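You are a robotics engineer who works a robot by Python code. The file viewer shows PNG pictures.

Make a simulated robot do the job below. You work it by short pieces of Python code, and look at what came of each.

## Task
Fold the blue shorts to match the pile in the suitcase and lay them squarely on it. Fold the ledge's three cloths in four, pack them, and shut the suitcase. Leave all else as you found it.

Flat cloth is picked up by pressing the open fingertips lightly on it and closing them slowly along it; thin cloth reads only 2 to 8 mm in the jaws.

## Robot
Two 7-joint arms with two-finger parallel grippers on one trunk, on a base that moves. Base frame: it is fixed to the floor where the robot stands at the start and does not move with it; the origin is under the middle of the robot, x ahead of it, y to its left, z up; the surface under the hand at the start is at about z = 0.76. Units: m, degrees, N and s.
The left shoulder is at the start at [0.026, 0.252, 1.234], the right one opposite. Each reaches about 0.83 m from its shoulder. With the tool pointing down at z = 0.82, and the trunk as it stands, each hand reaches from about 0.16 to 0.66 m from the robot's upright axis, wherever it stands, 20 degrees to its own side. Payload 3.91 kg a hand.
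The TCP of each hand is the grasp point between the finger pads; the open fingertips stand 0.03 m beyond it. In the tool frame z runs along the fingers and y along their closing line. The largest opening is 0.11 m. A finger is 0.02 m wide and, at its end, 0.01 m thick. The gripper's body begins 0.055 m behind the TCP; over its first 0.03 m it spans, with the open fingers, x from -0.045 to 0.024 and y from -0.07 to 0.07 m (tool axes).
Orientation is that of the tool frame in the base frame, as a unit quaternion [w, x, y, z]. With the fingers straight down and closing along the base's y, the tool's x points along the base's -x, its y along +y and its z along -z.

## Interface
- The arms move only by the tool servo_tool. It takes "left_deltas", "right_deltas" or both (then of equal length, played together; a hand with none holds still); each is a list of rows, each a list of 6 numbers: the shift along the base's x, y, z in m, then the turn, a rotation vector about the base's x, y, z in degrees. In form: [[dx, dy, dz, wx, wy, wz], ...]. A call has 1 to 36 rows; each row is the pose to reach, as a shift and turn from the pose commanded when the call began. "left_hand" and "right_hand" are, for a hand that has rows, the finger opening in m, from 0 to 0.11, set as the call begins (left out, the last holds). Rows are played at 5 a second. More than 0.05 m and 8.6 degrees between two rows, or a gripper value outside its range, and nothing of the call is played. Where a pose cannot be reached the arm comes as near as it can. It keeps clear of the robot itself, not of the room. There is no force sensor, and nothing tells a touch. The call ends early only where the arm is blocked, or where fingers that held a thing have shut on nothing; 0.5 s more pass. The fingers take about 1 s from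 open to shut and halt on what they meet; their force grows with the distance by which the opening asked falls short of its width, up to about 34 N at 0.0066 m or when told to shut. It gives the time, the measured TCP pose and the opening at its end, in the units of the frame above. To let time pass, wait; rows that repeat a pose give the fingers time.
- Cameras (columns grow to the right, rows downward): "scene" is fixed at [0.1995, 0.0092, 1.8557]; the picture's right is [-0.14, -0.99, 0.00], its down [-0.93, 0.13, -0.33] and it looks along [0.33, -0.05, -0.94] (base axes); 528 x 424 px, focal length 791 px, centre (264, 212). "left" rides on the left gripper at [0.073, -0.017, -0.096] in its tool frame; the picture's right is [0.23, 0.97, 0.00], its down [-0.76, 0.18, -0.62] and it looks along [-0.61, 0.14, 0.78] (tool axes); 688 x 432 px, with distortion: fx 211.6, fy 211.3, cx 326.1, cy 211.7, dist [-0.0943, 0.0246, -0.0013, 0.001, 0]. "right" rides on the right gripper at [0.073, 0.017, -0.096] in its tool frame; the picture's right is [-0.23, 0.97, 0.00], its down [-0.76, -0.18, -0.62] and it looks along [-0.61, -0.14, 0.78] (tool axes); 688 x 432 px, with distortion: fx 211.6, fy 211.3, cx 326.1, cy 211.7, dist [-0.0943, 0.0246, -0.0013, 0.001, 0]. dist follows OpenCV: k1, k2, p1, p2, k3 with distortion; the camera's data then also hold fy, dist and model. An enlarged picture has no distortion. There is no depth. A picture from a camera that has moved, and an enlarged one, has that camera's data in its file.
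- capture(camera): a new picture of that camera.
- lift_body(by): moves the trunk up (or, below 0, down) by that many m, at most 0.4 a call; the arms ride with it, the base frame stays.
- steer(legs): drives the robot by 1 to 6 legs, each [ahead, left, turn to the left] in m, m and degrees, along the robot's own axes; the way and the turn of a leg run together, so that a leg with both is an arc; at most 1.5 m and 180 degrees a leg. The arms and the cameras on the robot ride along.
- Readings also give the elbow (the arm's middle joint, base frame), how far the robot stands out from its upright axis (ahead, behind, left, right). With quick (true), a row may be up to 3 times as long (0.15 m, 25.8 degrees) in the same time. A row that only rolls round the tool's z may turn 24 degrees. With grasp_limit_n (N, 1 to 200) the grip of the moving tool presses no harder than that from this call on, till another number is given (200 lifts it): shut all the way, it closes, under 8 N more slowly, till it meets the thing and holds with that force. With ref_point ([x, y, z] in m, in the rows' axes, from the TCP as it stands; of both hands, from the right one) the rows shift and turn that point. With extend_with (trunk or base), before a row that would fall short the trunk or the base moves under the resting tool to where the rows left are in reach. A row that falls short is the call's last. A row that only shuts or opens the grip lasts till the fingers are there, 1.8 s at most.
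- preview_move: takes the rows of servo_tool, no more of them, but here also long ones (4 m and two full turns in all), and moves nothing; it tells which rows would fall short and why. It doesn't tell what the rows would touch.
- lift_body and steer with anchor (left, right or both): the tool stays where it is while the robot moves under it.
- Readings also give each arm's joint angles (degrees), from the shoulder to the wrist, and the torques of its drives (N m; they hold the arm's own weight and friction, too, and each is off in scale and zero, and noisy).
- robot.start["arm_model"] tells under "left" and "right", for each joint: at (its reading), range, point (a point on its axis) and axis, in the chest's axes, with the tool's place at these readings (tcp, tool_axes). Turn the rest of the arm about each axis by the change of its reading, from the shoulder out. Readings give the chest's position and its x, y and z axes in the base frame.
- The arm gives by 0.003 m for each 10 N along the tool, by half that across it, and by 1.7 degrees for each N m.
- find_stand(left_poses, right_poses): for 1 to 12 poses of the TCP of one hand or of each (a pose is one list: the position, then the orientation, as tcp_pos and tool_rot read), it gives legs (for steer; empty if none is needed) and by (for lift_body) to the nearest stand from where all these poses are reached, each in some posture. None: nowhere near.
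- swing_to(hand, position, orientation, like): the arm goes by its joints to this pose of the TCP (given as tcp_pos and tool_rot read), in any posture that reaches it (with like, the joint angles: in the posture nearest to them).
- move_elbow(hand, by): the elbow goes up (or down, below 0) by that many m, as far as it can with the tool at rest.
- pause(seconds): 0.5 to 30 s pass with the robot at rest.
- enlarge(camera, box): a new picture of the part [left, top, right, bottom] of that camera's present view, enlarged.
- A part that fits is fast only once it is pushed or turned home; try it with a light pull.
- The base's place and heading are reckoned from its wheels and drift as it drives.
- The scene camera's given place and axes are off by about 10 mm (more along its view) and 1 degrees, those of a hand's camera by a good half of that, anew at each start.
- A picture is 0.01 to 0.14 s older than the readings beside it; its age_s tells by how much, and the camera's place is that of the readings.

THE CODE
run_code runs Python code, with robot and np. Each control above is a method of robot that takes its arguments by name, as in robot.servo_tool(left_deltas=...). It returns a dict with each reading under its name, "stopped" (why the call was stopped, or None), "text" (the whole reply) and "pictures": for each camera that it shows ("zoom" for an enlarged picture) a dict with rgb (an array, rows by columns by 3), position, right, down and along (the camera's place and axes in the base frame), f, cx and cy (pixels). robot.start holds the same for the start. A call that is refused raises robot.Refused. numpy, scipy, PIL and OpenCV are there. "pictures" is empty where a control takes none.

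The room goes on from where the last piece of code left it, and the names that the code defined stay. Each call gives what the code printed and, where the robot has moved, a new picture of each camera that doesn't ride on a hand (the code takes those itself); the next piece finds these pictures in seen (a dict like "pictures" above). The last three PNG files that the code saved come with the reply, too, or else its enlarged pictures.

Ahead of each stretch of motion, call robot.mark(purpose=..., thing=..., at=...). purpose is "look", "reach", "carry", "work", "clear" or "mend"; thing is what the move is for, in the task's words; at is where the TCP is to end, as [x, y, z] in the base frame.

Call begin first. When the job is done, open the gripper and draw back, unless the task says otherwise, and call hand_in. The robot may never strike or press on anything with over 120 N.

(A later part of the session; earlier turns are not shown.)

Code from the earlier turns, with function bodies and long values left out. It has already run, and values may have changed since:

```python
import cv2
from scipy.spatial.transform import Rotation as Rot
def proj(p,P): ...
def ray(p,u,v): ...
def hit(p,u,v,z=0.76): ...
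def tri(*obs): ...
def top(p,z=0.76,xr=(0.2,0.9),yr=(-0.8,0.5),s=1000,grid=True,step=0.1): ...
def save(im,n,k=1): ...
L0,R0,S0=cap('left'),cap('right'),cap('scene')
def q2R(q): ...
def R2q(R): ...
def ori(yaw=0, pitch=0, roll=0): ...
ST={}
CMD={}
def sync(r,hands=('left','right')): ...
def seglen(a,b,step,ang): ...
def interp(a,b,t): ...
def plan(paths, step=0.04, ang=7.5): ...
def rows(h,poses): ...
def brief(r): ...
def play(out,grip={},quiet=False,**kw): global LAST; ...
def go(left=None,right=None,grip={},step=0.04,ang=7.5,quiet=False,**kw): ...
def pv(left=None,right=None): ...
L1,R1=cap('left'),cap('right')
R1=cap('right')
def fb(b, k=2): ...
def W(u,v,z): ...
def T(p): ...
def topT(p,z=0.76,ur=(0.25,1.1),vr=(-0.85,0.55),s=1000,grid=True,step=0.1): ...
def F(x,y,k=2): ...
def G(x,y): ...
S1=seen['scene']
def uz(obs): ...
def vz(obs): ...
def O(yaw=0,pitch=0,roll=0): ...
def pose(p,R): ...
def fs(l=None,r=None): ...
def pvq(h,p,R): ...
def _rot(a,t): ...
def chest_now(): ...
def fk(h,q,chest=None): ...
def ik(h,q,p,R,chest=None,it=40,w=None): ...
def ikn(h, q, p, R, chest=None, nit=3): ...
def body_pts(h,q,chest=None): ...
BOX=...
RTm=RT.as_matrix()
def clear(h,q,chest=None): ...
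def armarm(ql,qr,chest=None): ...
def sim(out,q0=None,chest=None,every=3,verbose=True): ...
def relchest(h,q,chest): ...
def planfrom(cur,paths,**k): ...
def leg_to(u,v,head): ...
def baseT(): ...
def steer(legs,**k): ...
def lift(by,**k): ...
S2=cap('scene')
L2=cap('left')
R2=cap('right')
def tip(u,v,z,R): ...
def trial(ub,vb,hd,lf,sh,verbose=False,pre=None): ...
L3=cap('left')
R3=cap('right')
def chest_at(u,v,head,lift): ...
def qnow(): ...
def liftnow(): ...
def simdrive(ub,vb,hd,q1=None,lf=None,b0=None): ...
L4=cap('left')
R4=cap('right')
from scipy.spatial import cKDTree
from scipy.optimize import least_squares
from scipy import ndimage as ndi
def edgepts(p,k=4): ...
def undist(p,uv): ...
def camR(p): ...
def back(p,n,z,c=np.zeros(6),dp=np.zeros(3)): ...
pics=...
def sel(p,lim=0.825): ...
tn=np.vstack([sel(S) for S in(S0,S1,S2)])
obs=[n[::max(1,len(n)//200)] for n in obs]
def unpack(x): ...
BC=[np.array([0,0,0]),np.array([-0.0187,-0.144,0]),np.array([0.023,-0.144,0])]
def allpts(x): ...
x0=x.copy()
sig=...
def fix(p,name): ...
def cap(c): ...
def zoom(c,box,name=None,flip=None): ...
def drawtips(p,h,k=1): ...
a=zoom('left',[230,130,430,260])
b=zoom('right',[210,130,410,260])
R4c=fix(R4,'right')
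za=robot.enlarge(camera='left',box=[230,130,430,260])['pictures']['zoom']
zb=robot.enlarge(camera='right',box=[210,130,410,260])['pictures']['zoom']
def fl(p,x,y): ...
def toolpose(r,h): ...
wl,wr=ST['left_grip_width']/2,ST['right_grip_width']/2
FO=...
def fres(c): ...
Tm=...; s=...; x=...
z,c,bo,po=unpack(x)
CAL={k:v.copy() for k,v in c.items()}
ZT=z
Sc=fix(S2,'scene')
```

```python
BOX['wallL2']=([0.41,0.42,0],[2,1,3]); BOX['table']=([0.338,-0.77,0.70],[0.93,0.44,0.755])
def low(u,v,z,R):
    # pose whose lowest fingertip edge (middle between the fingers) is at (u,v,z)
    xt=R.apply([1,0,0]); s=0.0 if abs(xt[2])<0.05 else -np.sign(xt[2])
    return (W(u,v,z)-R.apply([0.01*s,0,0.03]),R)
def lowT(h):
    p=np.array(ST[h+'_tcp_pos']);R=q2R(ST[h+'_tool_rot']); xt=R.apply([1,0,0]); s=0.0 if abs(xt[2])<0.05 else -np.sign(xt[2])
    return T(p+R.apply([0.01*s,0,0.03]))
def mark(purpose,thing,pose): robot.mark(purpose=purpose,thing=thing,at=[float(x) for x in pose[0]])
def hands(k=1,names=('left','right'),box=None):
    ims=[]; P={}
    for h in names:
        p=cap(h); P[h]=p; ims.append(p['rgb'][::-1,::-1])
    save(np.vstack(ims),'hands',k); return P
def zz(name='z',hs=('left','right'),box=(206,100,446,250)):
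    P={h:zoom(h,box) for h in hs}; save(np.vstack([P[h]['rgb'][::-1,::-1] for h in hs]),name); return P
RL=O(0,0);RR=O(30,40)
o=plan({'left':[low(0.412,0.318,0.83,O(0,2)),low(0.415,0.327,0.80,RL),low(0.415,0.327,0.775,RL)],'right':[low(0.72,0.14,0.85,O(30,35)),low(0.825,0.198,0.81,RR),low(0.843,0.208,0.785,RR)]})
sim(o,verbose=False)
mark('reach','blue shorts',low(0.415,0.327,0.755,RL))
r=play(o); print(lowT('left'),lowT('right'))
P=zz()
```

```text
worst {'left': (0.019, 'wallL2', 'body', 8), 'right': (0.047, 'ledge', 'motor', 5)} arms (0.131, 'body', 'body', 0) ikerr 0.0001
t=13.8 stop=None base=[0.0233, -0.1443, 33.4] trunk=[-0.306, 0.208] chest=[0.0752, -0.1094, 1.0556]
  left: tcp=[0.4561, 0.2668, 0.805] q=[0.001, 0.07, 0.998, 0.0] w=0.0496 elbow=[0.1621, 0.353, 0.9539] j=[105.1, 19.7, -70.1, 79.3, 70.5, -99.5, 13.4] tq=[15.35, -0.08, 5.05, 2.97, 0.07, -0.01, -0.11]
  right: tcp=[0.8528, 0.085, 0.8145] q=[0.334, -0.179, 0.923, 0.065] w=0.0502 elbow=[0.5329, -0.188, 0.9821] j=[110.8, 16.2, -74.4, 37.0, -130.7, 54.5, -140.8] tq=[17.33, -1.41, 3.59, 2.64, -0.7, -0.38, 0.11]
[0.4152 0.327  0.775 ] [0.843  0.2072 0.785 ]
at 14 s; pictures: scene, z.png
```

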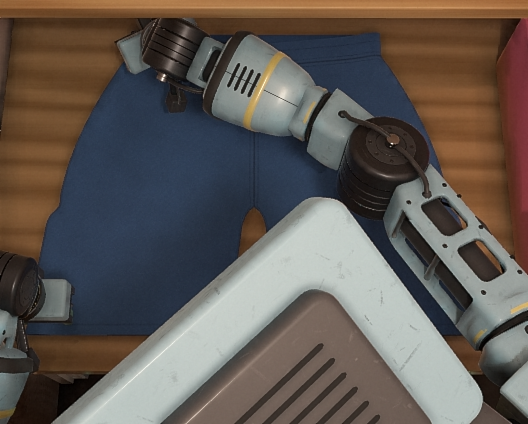

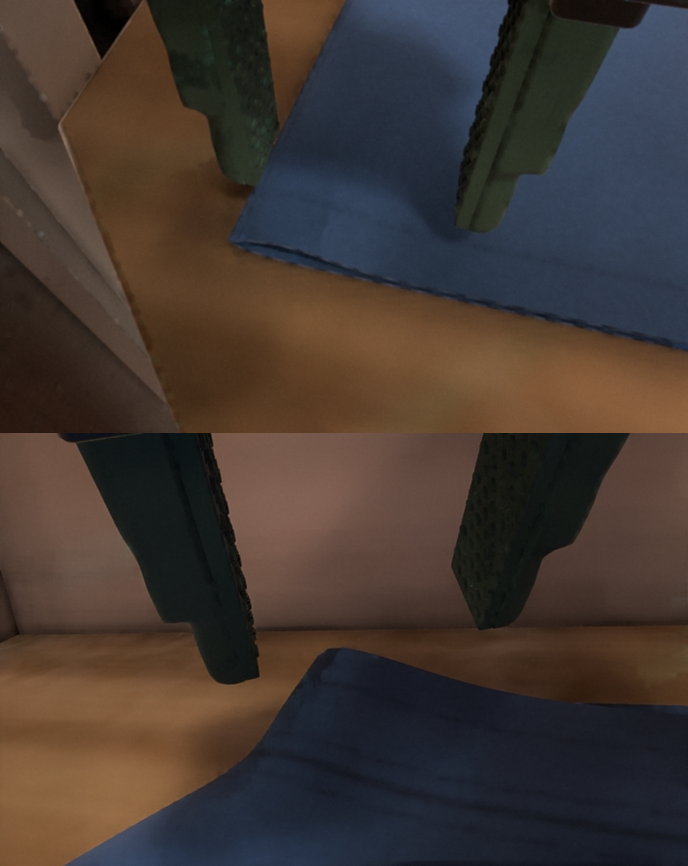

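```python
print('hem corner',T(hit(P['left'],*fl(P['left'],229,243),ZT)))
print('band seam',T(hit(P['right'],*fl(P['right'],250,752-433),ZT+0.002)))
r=go(left=[low(0.415,0.327,0.760,RL),low(0.415,0.327,0.752,RL)],right=[low(0.843,0.207,0.762,RR),low(0.843,0.207,0.752,RR)],step=0.012)
print(lowT('left'),lowT('right'))
P=zz()
```

```text
hem corner [0.3957 0.3594 0.7572]
band seam [0.8401 0.2428 0.7592]
t=14.7 stop=None base=[0.0233, -0.1444, 33.4] trunk=[-0.306, 0.208] chest=[0.0735, -0.1105, 1.056]
  left: tcp=[0.4557, 0.2671, 0.7903] q=[0.003, 0.072, 0.997, -0.004] w=0.0496 elbow=[0.16, 0.3511, 0.946] j=[103.6, 19.6, -70.4, 78.3, 69.5, -97.8, 12.5] tq=[9.57, -0.98, 1.82, 1.03, -0.03, 0.06, -0.16]
  right: tcp=[0.8521, 0.0853, 0.7884] q=[0.34, -0.18, 0.921, 0.066] w=0.0499 elbow=[0.5268, -0.18, 0.97] j=[108.8, 14.6, -75.1, 33.6, -131.4, 50.4, -140.7] tq=[10.68, -3.16, 2.2, 0.85, 0.64, 0.39, 0.19]
[0.4149 0.327  0.7603] [0.8426 0.2075 0.7591]
at 15 s; pictures: scene, z.png
```

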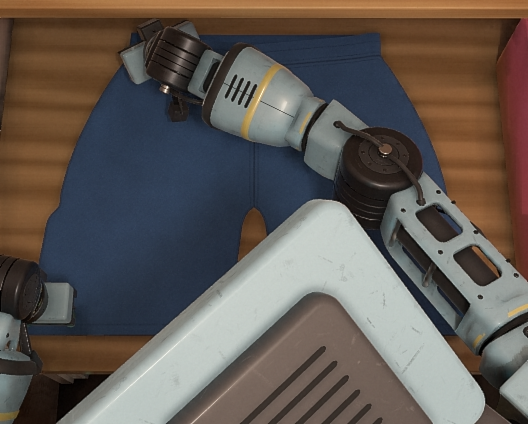

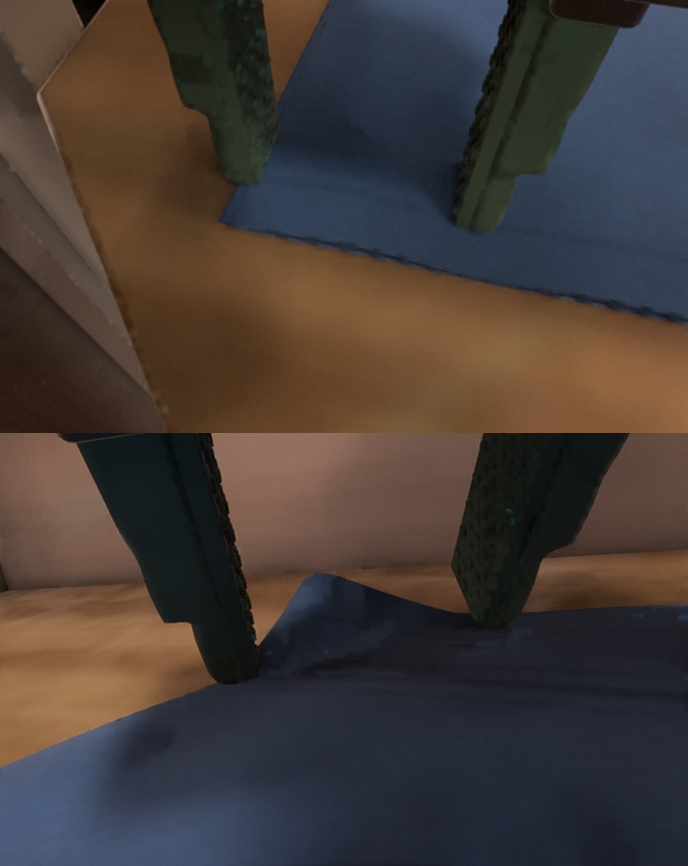

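```python
def hold(hs,n): return {h:[CMD[h]]*n for h in hs}
o=plan({'left':[low(0.415,0.327,0.7565,RL)],'right':[low(0.843,0.207,0.755,RR)]})
r=play(o,grip={'left':0.038,'right':0.038},quiet=True); print(r['t'],r['left_grip_width'],r['right_grip_width'])
for w in (0.026,0.014,0.0):
    r=play(hold(('left','right'),1),grip={'left':w,'right':w},quiet=True); print(r['t'],r['left_grip_width'],r['right_grip_width'],r['stopped'])
brief(r);print(lowT('left'),lowT('right'))
P=zz()
```

```text
15.5 0.036 0.0384
17.1 0.0245 0.0248 None
17.7 0.013 0.0124 None
22.9 0.0071 0.0037 None
t=22.9 stop=None base=[0.0233, -0.1444, 33.4] trunk=[-0.306, 0.208] chest=[0.0742, -0.11, 1.0558]
  left: tcp=[0.4565, 0.2656, 0.7905] q=[0.002, 0.068, 0.998, -0.001] w=0.0071 elbow=[0.1621, 0.349, 0.9459] j=[103.8, 19.3, -70.4, 78.3, 69.3, -98.2, 13.2] tq=[12.65, -0.06, 3.45, 1.93, -0.15, -0.24, -0.13]
  right: tcp=[0.8505, 0.087, 0.789] q=[0.339, -0.18, 0.921, 0.07] w=0.0037 elbow=[0.528, -0.184, 0.97] j=[108.7, 15.2, -75.1, 35.0, -131.2, 50.7, -140.3] tq=[13.47, 2.12, 2.22, -0.33, -0.77, 0.31, -0.03]
[0.4158 0.3258 0.7605] [0.8406 0.2092 0.7597]
at 23 s; pictures: scene, z.png
```

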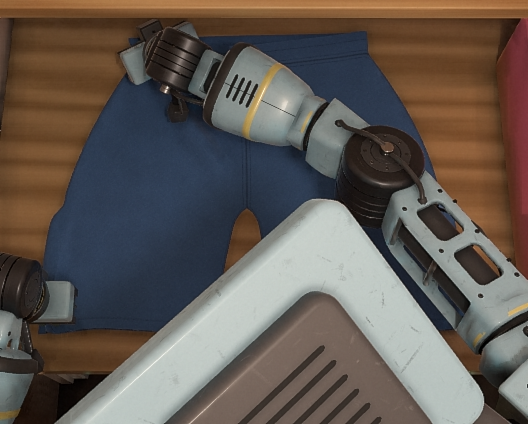

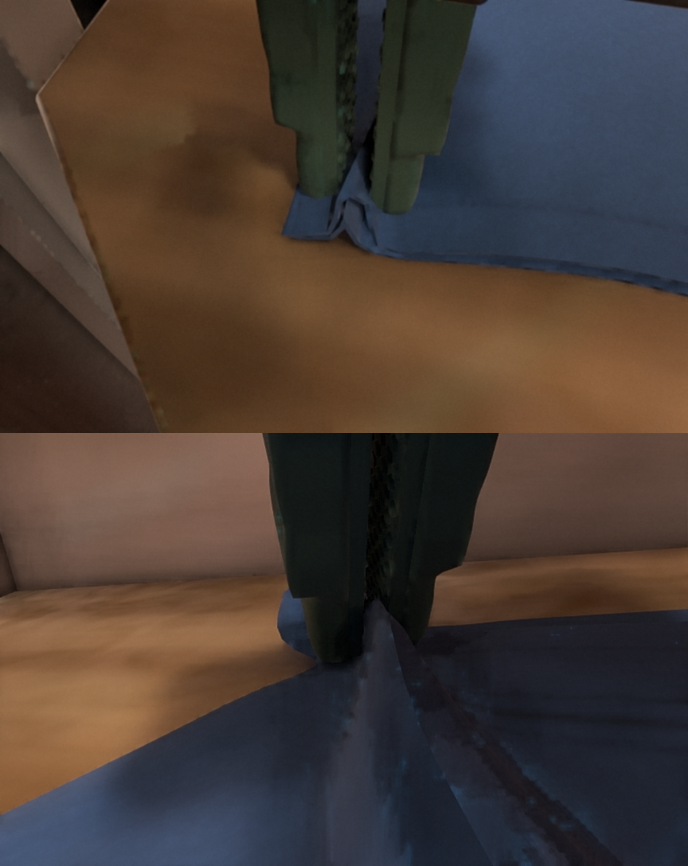

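```python
S=cap('scene')
for nm,uv in [('crotch',(246.5,208)),('waistR',(367,31)),('seam top',(246,140))]: print(nm,T(hit(S,*uv,ZT)))
vc=0.057; sh=0.19
def lowp(u,v,z,*a): return low(u,v,z,O(*a))
pl=[lowp(0.416,0.312,0.81,0,0),lowp(0.416,0.275,0.875,0,0),lowp(0.416,0.22,0.93,0,0),lowp(0.416,vc+sh/2,0.97,0,0)]
pr=[lowp(0.843,0.202,0.785,30,41),lowp(0.845,0.188,0.815,29,43),lowp(0.846,0.17,0.84,27,45),lowp(0.847,vc+sh/2,0.856,25,47)]
o=plan({'left':pl,'right':pr},step=0.03)
q3=sim(o,every=4)
b=baseT(); ch2=chest_at(b[0],b[1]-sh,b[2],-0.18); cur={h:relchest(h,q3[h],ch2) for h in q3}
o2=planfrom(cur,{'left':[lowp(0.416,-0.16,0.875,0,0),lowp(0.416,-0.205,0.775,0,0)],'right':[lowp(0.85,-0.07,0.82,15,38),lowp(0.85,-0.09,0.775,10,30)]})
q4=sim(o2,q3,ch2,every=3)
mark('work','blue shorts',lowp(0.416,-0.205,0.775,0,0))
r=play(o); print(lowT('left'),lowT('right'))
P=hands(1.5)
```

```text
crotch [0.5781 0.0546 0.7572]
waistR [ 0.8767 -0.135   0.7572]
seam top [0.687  0.0562 0.7572]
 0 | l tcp[0.42 0.32 0.81] el[0.11 0.37 0.96] j[ 105   19  -70   80   71 -101   15] e=0.000 (0.027, 'wallL2', 'body') | r tcp[0.83 0.2  0.8 ] el[ 0.55 -0.12  0.97] j[ 109   17  -75   37 -131   52 -140] e=0.000 (0.048, 'table', 'cam') 0.246
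 4 | l tcp[0.42 0.28 0.9 ] el[0.13 0.37 1.02] j[ 118   17  -73   85   83 -104   24] e=0.000 (0.058, 'wallL', 'elbow') | r tcp[0.83 0.18 0.84] el[ 0.57 -0.15  0.99] j[ 111   24  -75   51 -134   58 -134] e=0.000 (0.062, 'back', 'body') 0.226
 8 | l tcp[0.42 0.2  0.97] el[0.16 0.35 1.09] j[ 130   12  -79   87   96 -103   36] e=0.000 (0.081, 'wallL', 'elbow') | r tcp[0.83 0.16 0.87] el[ 0.58 -0.18  1.  ] j[ 112   30  -76   61 -137   62 -127] e=0.000 (0.057, 'ledge', 'motor') 0.198
10 | l tcp[0.42 0.15 1.  ] el[0.17 0.33 1.12] j[ 135    7  -79   87  101 -102   41] e=0.000 (0.103, 'wallL', 'elbow') | r tcp[0.83 0.15 0.88] el[ 0.59 -0.2   1.  ] j[ 113   32  -76   65 -139   64 -125] e=0.000 (0.051, 'ledge', 'motor') 0.189
worst {'left': (0.027, 'wallL2', 'body', 0), 'right': (0.048, 'table', 'cam', 0)} arms (0.189, 'body', 'motor', 10) ikerr 0.0002
 0 | l tcp[ 0.42 -0.07  0.98] el[0.19 0.13 1.11] j[ 133    5  -81   90  100 -100   46] e=0.000 (0.195, 'ledge', 'wrist') | r tcp[ 0.84 -0.05  0.87] el[ 0.59 -0.38  1.  ] j[ 112   32  -75   64 -138   66 -124] e=0.000 (0.02, 'caseL', 'elbow') 0.18
 3 | l tcp[ 0.42 -0.16  0.9 ] el[0.22 0.08 1.08] j[128  -6 -86  92  95 -93  57] e=0.000 (0.115, 'caseF', 'body') | r tcp[ 0.84 -0.07  0.85] el[ 0.59 -0.38  0.99] j[ 112   31  -75   60 -135   71 -121] e=0.000 (0.015, 'caseL', 'elbow') 0.118
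 6 | l tcp[ 0.42 -0.2   0.8 ] el[0.24 0.05 1.02] j[120 -12 -95  90  86 -85  61] e=0.000 (0.051, 'caseF', 'body') | r tcp[ 0.84 -0.09  0.81] el[ 0.58 -0.37  0.98] j[ 110   28  -74   51 -130   72 -123] e=0.000 (-0.001, 'caseL', 'elbow') 0.088
worst {'left': (0.051, 'caseF', 'body', 6), 'right': (-0.001, 'caseL', 'elbow', 6)} arms (0.088, 'wrist', 'upper', 6) ikerr 0.0
t=25.7 stop=None base=[0.0233, -0.1443, 33.4] trunk=[-0.306, 0.208] chest=[0.0756, -0.109, 1.0558]
  left: tcp=[0.4335, 0.093, 0.9998] q=[0.0, 0.068, 0.998, 0.002] w=0.0062 elbow=[0.2132, 0.2988, 1.1279] j=[136.9, 7.4, -81.7, 87.4, 103.1, -100.5, 41.0] tq=[13.73, 2.22, 5.89, -0.14, 0.62, -0.35, -0.09]
  right: tcp=[0.845, 0.0306, 0.8834] q=[0.392, -0.136, 0.908, 0.06] w=0.0037 elbow=[0.557, -0.277, 0.9979] j=[112.7, 32.3, -75.5, 65.5, -138.7, 64.2, -124.5] tq=[16.63, 1.27, 6.37, 0.18, -1.71, -0.2, 0.17]
[0.4166 0.1518 0.9698] [0.8463 0.1528 0.8556]
at 26 s; pictures: scene, hands.png
```

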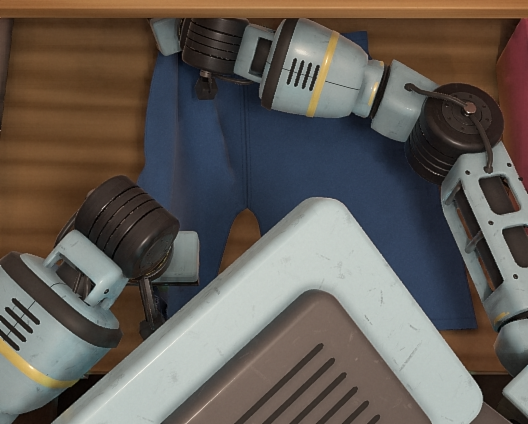

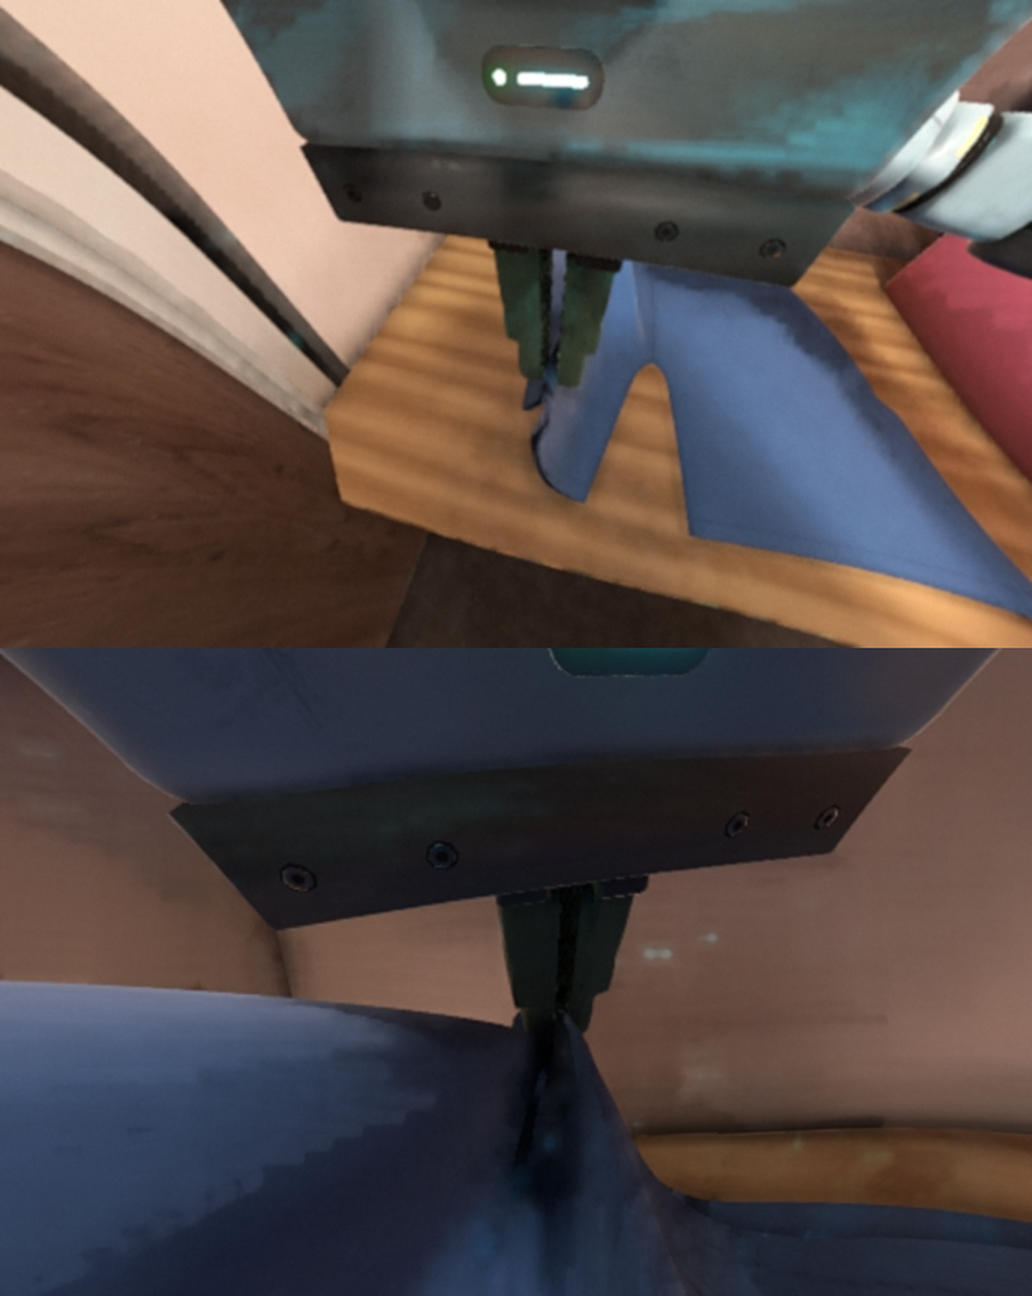

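```python
r=robot.move_elbow(hand='right',by=0.035); sync(r); print(r['stopped'],T(r['right_elbow']),r['right_joint angles'])
b=baseT(); simdrive(b[0],b[1]-sh,b[2])
r=steer([leg_to(b[0],b[1]-sh,b[2])]); print(lowT('left'),lowT('right'))
P=hands(1.5)
```

```text
None [ 0.593  -0.1995  1.0291] [120.2, 33.0, -90.0, 65.6, -131.2, 59.3, -118.9]
drive {'left': (0.102, 'wallL', 'elbow', 0.0), 'right': (0.044, 'caseL', 'elbow', 0.7)} {'left': array([ 0.4186, -0.0375,  0.9994]), 'right': array([ 0.834 , -0.0424,  0.8832])}
t=29.6 stop=None base=[-0.0045, -0.3348, 33.4] trunk=[-0.307, 0.208] chest=[0.0514, -0.3021, 1.0558]
  left: tcp=[0.4094, -0.0998, 0.9999] q=[0.0, 0.068, 0.998, 0.001] w=0.0062 elbow=[0.1889, 0.107, 1.127] j=[136.8, 7.5, -81.6, 87.4, 103.1, -100.5, 40.9] tq=[14.02, 1.6, 5.2, -0.68, 0.52, -0.37, -0.13]
  right: tcp=[0.8205, -0.1632, 0.8842] q=[0.392, -0.136, 0.908, 0.06] w=0.0037 elbow=[0.5359, -0.472, 1.0291] j=[120.2, 33.1, -90.0, 65.6, -131.2, 59.4, -118.9] tq=[16.46, 0.72, 6.09, -0.93, -1.52, -0.25, 0.08]
baseT [ 0.0416 -0.3322 41.3   ]
[ 0.4192 -0.0425  0.9699] [ 0.8487 -0.0425  0.8564]
at 30 s; pictures: scene, hands.png
```

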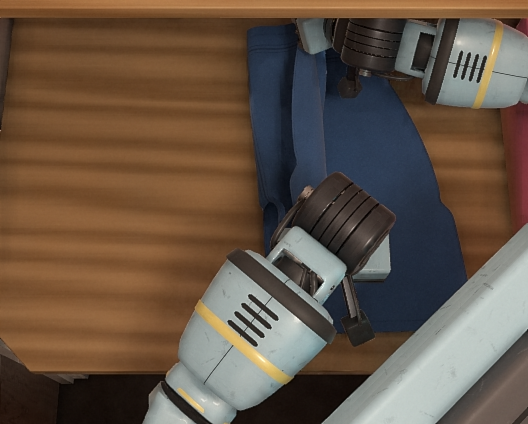

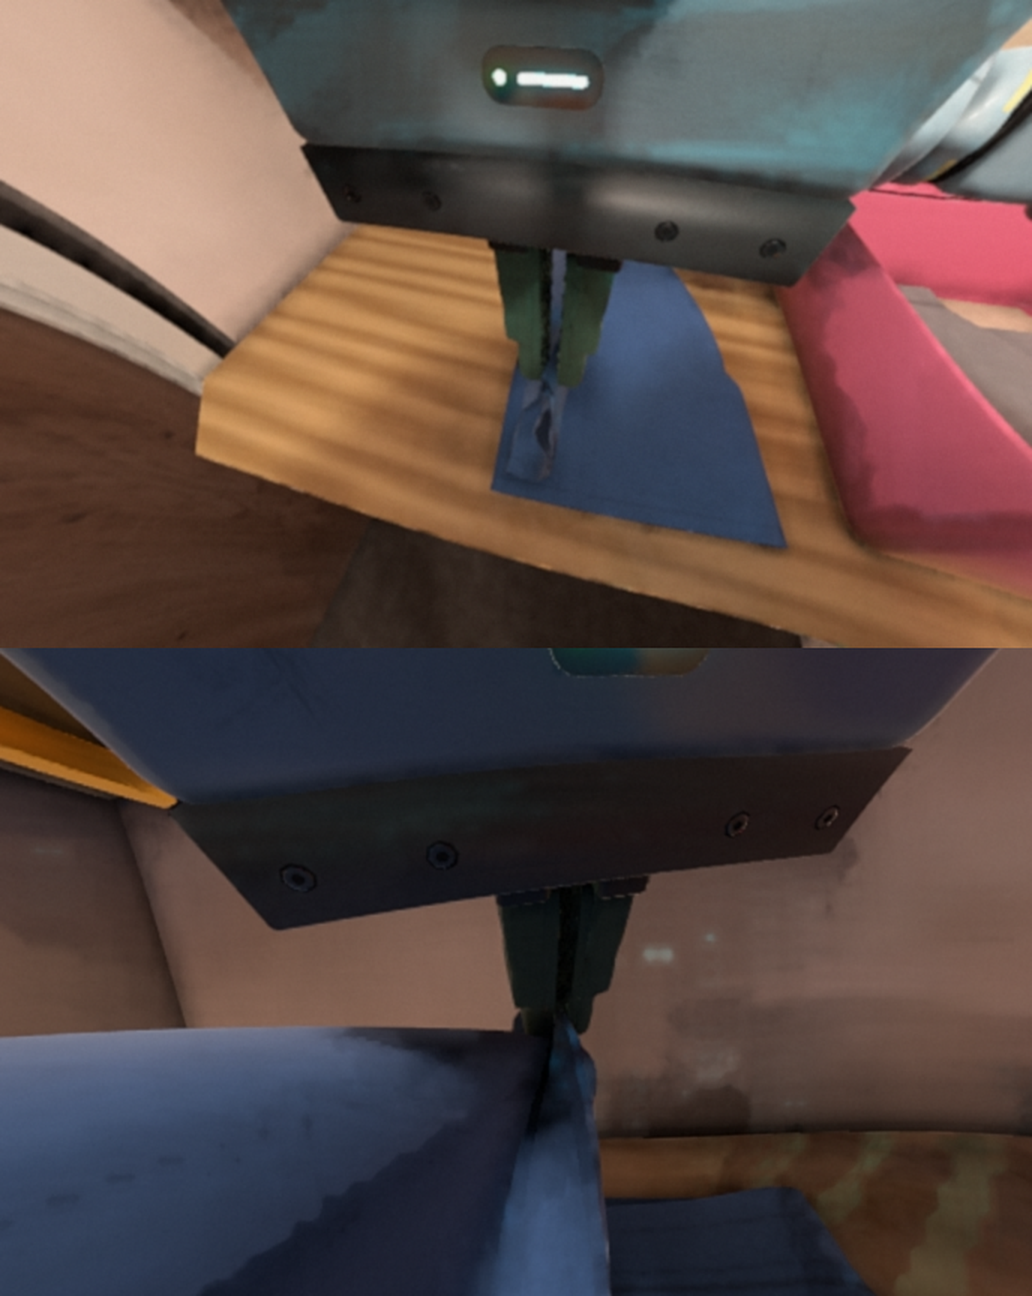

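```python
Lp=P['left']
for nm,xy in [('inner',(492,489)),('outer',(787,547)),('hang a',(506,472)),('hang b',(550,482))]: print(nm,T(hit(Lp,*F(*xy,1.5),ZT)))
print('waistR',T(hit(P['right'],*F(800,1187-648,1.5),ZT+0.008)))
S=cap('scene'); print(T(hit(S,247,29,ZT)),T(hit(S,474,328,ZT)))
zoom('left',[280,70,400,160],'a'); zoom('scene',[220,15,420,260],'b')
```

```text
inner [0.3955 0.0088 0.7572]
outer [ 0.4037 -0.2749  0.7572]
hang a [ 0.4146 -0.      0.7572]
hang b [ 0.4153 -0.0459  0.7572]
waistR [ 0.8739 -0.1371  0.7652]
[0.8794 0.0562 0.7572] [ 0.4013 -0.2659  0.7572]
at 31 s; pictures: a.png, b.png
```

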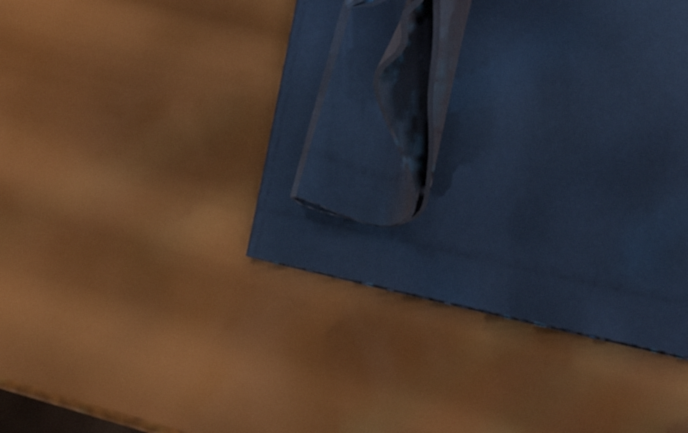

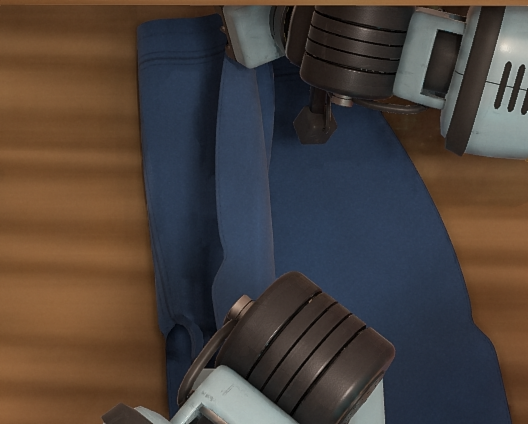

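```python
pl=[lowp(0.418,-0.09,0.93,0,0),lowp(0.419,-0.138,0.88,0,0),lowp(0.42,-0.182,0.82,0,0),lowp(0.421,-0.21,0.772,0,0)]
pr=[lowp(0.849,-0.056,0.842,21,43),lowp(0.85,-0.069,0.822,17,39),lowp(0.851,-0.081,0.797,13,34),lowp(0.851,-0.089,0.772,10,30)]
o=plan({'left':pl,'right':pr},step=0.025)
q3=sim(o,every=4)
r=play(o); print(lowT('left'),lowT('right'))
P=zz()
```

```text
0 | l tcp[ 0.42 -0.06  0.99] el[0.18 0.13 1.12] j[136   6 -82  89 102 -99  43] e=0.000 (0.195, 'ledge', 'wrist') | r tcp[ 0.84 -0.05  0.88] el[ 0.6  -0.39  1.03] j[ 120   33  -90   65 -130   60 -119] e=0.000 (0.051, 'ledge', 'motor') 0.186
 4 | l tcp[ 0.42 -0.12  0.93] el[0.21 0.1  1.09] j[132   0 -86  93  98 -93  52] e=0.000 (0.158, 'caseL', 'body') | r tcp[ 0.84 -0.07  0.86] el[ 0.59 -0.39  1.02] j[ 119   32  -90   62 -127   64 -118] e=0.000 (0.047, 'caseL', 'elbow') 0.158
 8 | l tcp[ 0.42 -0.18  0.85] el[0.23 0.06 1.06] j[125  -8 -93  92  92 -87  59] e=0.000 (0.075, 'caseL', 'body') | r tcp[ 0.84 -0.08  0.83] el[ 0.59 -0.38  1.01] j[ 117   30  -89   55 -123   66 -119] e=0.000 (0.033, 'caseL', 'elbow') 0.114
11 | l tcp[ 0.42 -0.21  0.8 ] el[0.24 0.04 1.03] j[121 -13 -97  89  88 -84  61] e=0.000 (0.046, 'caseL', 'body') | r tcp[ 0.84 -0.09  0.8 ] el[ 0.59 -0.36  1.  ] j[ 115   28  -88   49 -120   67 -120] e=0.000 (0.021, 'caseL', 'elbow') 0.084
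worst {'left': (0.046, 'caseL', 'body', 11), 'right': (0.021, 'caseL', 'elbow', 11)} arms (0.084, 'wrist', 'upper', 11) ikerr 0.0002
t=33.5 stop=None base=[-0.0045, -0.3351, 33.4] trunk=[-0.307, 0.208] chest=[0.0512, -0.3022, 1.0559]
  left: tcp=[0.3891, -0.266, 0.8019] q=[0.002, 0.067, 0.998, 0.002] w=0.0062 elbow=[0.2481, 0.0059, 1.029] j=[121.1, -12.9, -97.2, 88.6, 87.8, -83.3, 60.7] tq=[10.43, -2.89, 5.27, 1.31, 0.9, -0.06, -0.18]
  right: tcp=[0.8229, -0.2049, 0.8037] q=[0.257, -0.018, 0.966, 0.004] w=0.0037 elbow=[0.529, -0.4411, 1.003] j=[115.3, 27.5, -88.2, 49.0, -119.7, 67.2, -120.5] tq=[17.12, -0.27, 4.69, -0.53, -1.44, -0.33, 0.22]
[ 0.4221 -0.2099  0.7719] [ 0.8494 -0.0888  0.7727]
at 34 s; pictures: scene, z.png
```

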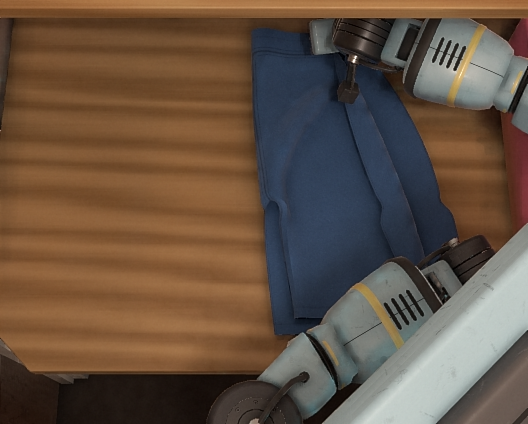

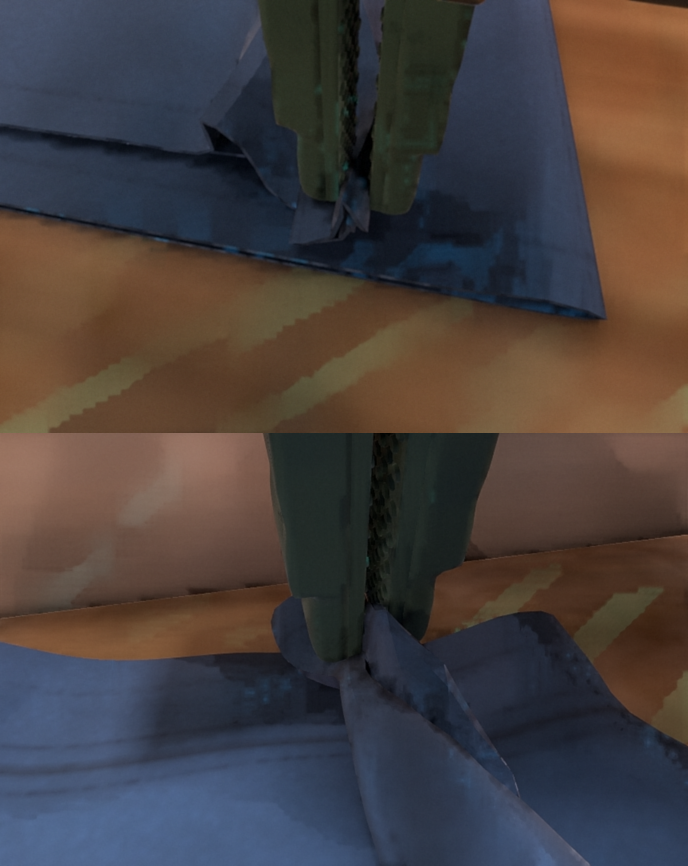

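```python
P=hands(1.5); zoom('left',[310,140,410,215],'a'); zoom('scene',[230,130,480,350],'b')
```

```text
at 34 s; pictures: hands.png, a.png, b.png
```

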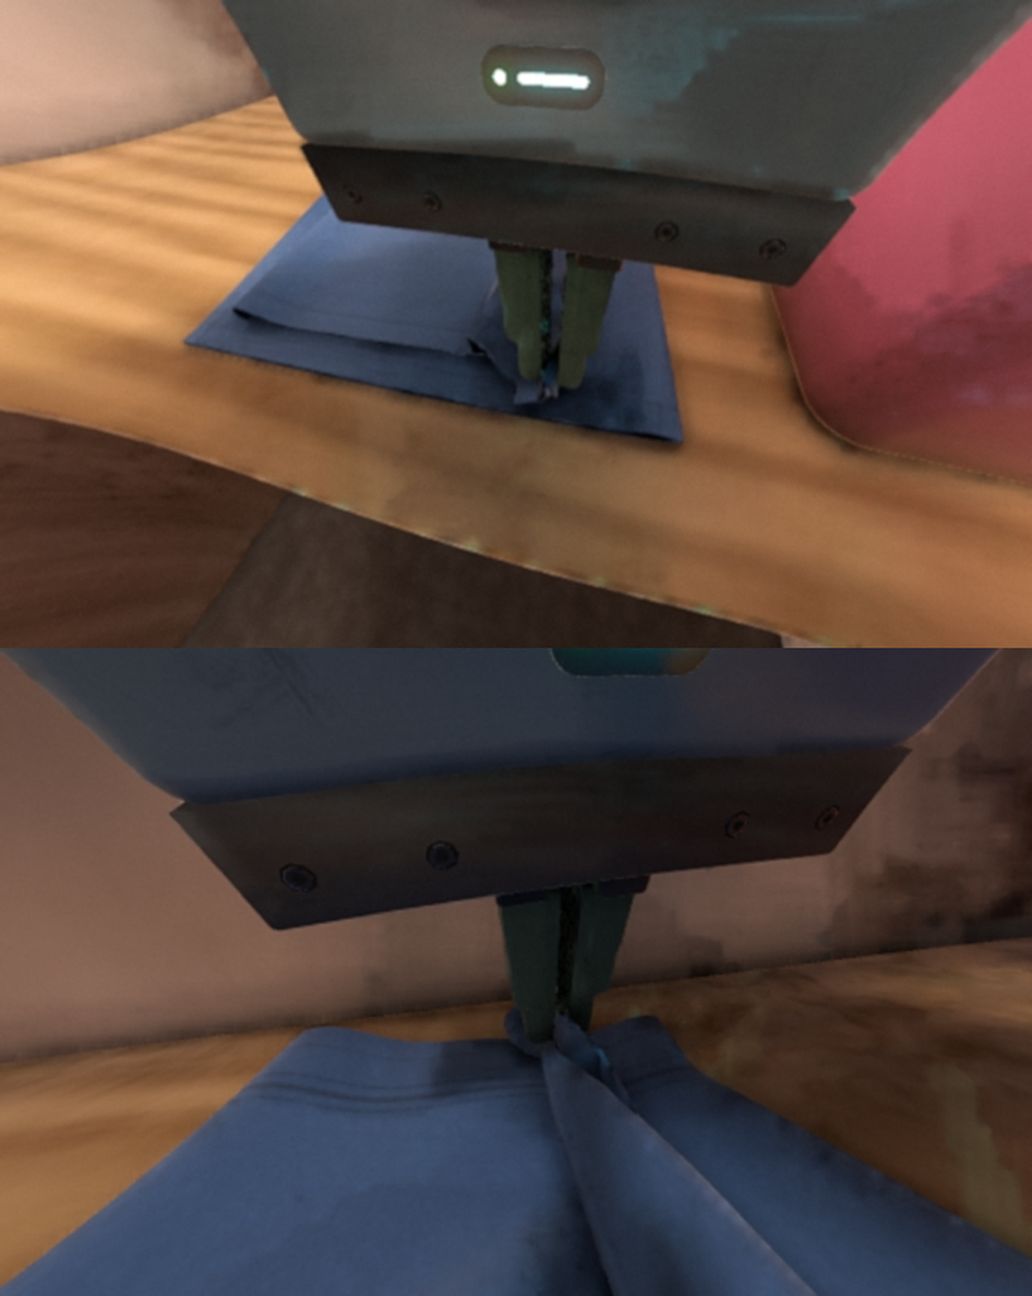

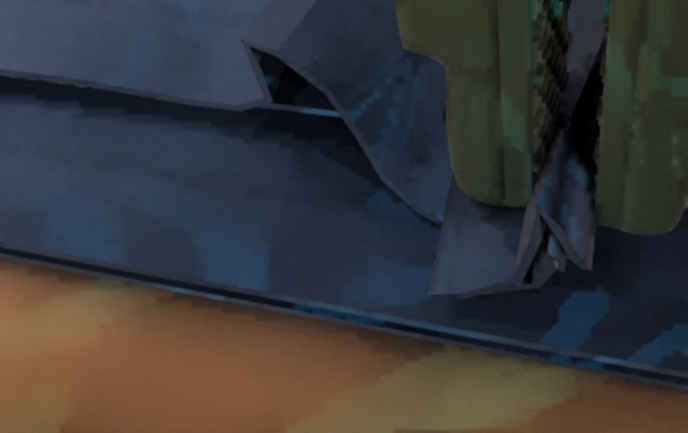

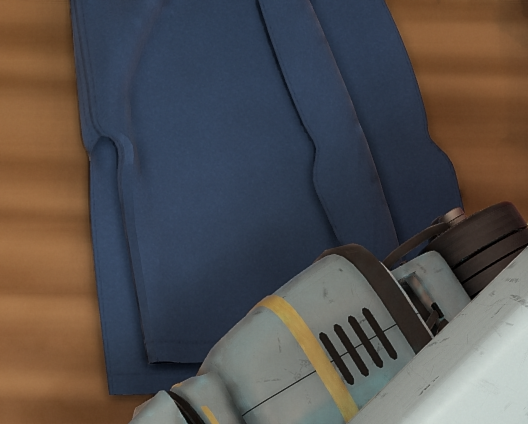

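```python
o1=plan({'left':[lowp(0.421,-0.225,0.775,0,0,-14)],'right':[lowp(0.851,-0.092,0.772,5,28,-6)]},step=0.02)
q=sim(o1,verbose=False)
pl=[lowp(0.421,-0.245,0.776,0,0,-20),lowp(0.421,-0.295,0.775,0,0,-30),lowp(0.425,-0.28,0.83,0,0,-25)]
pr=[lowp(0.851,-0.112,0.774,3,28,-10),lowp(0.851,-0.165,0.773,0,28,-14),lowp(0.83,-0.165,0.83,0,28,-10)]
o2=planfrom({h:o1[h][-1] for h in o1},{'left':pl,'right':pr},step=[0.012,0.015,0.03])
q=sim(o2,q,every=2)
```

```text
worst {'left': (0.053, 'caseF', 'body', 0), 'right': (0.02, 'caseL', 'elbow', 0)} arms (0.08, 'body', 'upper', 1) ikerr 0.0002
 0 | l tcp[ 0.42 -0.23  0.8 ] el[0.23 0.07 0.99] j[115  -7 -92  91  91 -75  55] e=0.000 (0.056, 'caseL', 'body') | r tcp[ 0.85 -0.1   0.8 ] el[ 0.57 -0.32  1.01] j[ 116   19  -90   35 -120   75 -119] e=0.000 (0.023, 'caseL', 'elbow') 0.078
 2 | l tcp[ 0.42 -0.25  0.8 ] el[0.23 0.07 0.98] j[112  -7 -91  90  92 -72  54] e=0.000 (0.046, 'caseF', 'body') | r tcp[ 0.85 -0.12  0.8 ] el[ 0.57 -0.33  1.01] j[ 117   22  -91   39 -121   78 -116] e=0.000 (0.024, 'caseL', 'elbow') 0.08
 4 | l tcp[ 0.42 -0.27  0.8 ] el[0.23 0.06 0.97] j[109  -8 -90  90  92 -69  54] e=0.000 (0.031, 'caseL', 'body') | r tcp[ 0.85 -0.15  0.8 ] el[ 0.58 -0.35  1.01] j[ 117   26  -92   44 -122   81 -113] e=0.000 (0.025, 'caseL', 'elbow') 0.086
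 6 | l tcp[ 0.42 -0.28  0.82] el[0.23 0.06 0.97] j[110  -9 -88  90  93 -70  55] e=0.000 (0.025, 'caseL', 'body') | r tcp[ 0.84 -0.16  0.82] el[ 0.59 -0.38  1.02] j[ 118   30  -92   53 -121   85 -110] e=0.000 (0.039, 'caseL', 'elbow') 0.088
 8 | l tcp[ 0.43 -0.27  0.86] el[0.24 0.06 1.  ] j[115 -10 -86  90  96 -75  56] e=0.000 (0.037, 'caseL', 'body') | r tcp[ 0.82 -0.16  0.86] el[ 0.6  -0.4   1.04] j[ 122   35  -90   62 -120   88 -108] e=0.000 (0.032, 'ledge', 'motor') 0.087
worst {'left': (0.024, 'caseL', 'body', 5), 'right': (0.023, 'caseL', 'elbow', 0)} arms (0.076, 'body', 'upper', 1) ikerr 0.0002
at 34 s; pictures: none, as the robot has not moved
```

```python
r=play(o1,quiet=True)
mark('clear','blue shorts',pl[-1])
if not r['stopped']: r=play(o2,grip={'left':0.028,'right':0.028})
P=hands(1.5)
```

```text
t=36.9 stop=None base=[-0.0046, -0.3351, 33.4] trunk=[-0.307, 0.208] chest=[0.0515, -0.3022, 1.0557]
  left: tcp=[0.3837, -0.3236, 0.857] q=[-0.013, 0.067, 0.974, -0.218] w=0.0282 elbow=[0.2399, 0.0231, 1.0] j=[114.8, -9.5, -85.1, 90.2, 95.1, -74.8, 56.7] tq=[11.87, -3.9, 6.39, 0.89, 0.45, 0.22, -0.11]
  right: tcp=[0.7957, -0.2721, 0.8608] q=[0.235, 0.089, 0.963, -0.101] w=0.0276 elbow=[0.537, -0.4799, 1.0369] j=[121.7, 34.5, -90.6, 61.9, -120.1, 88.0, -107.7] tq=[15.9, -3.28, 5.49, -0.13, -0.74, 0.06, -0.02]
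at 37 s; pictures: scene, hands.png
```

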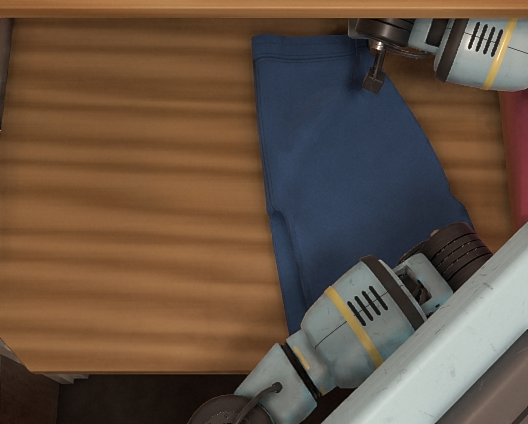

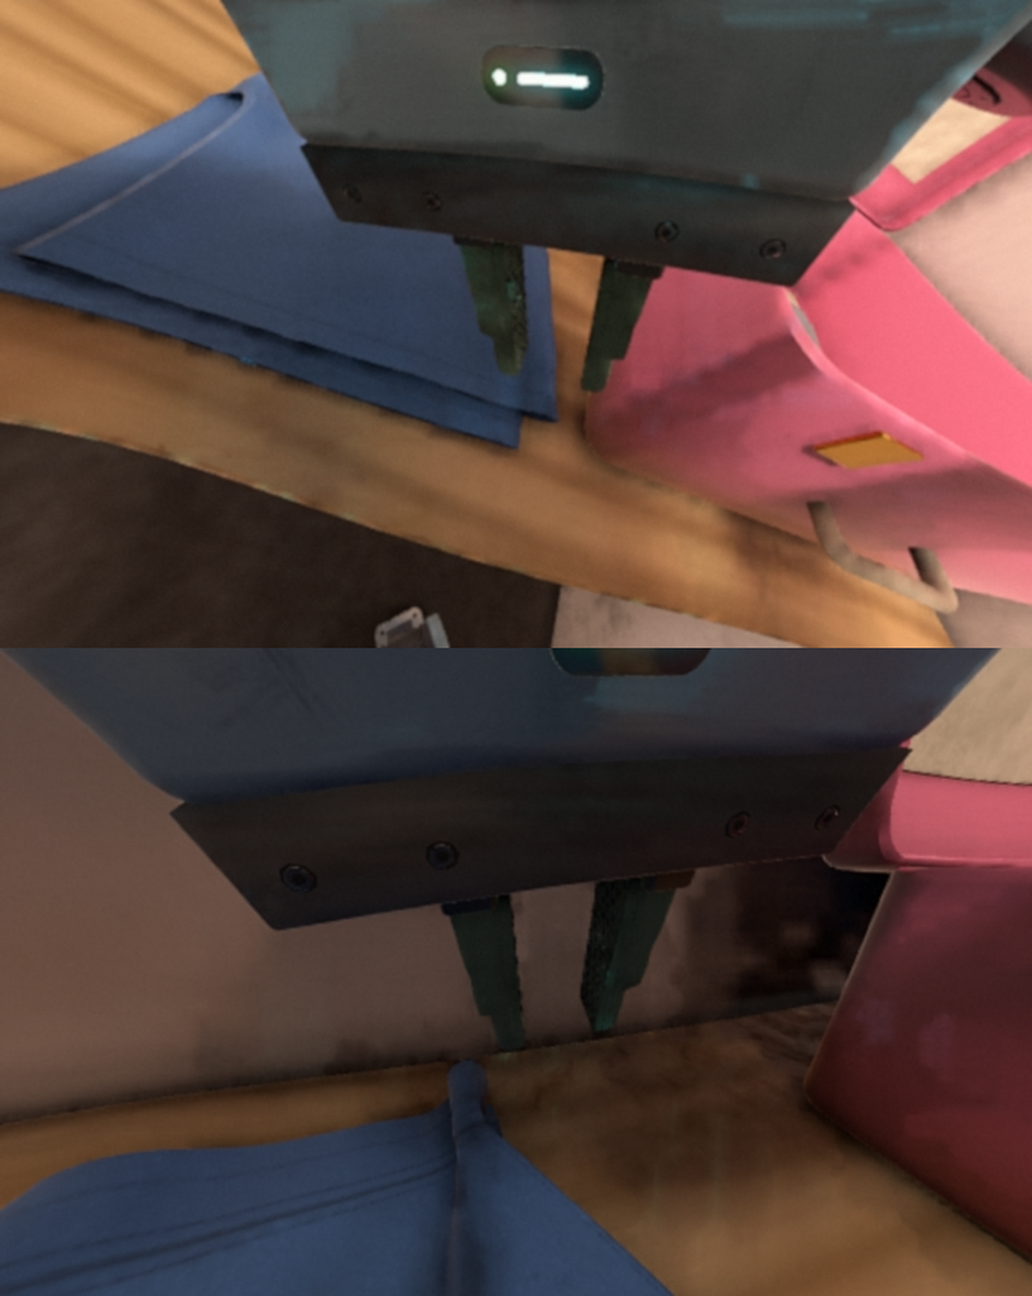

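```python
Zr=zoom('right',[330,40,440,170],'a'); Zs=zoom('scene',[330,10,430,110],'b')
save(topT(P['left'],0.765,ur=(0.3,0.7),vr=(-0.4,0.1),s=1500,step=0.05),'c')
```

```text
at 37 s; pictures: a.png, b.png, c.png
```

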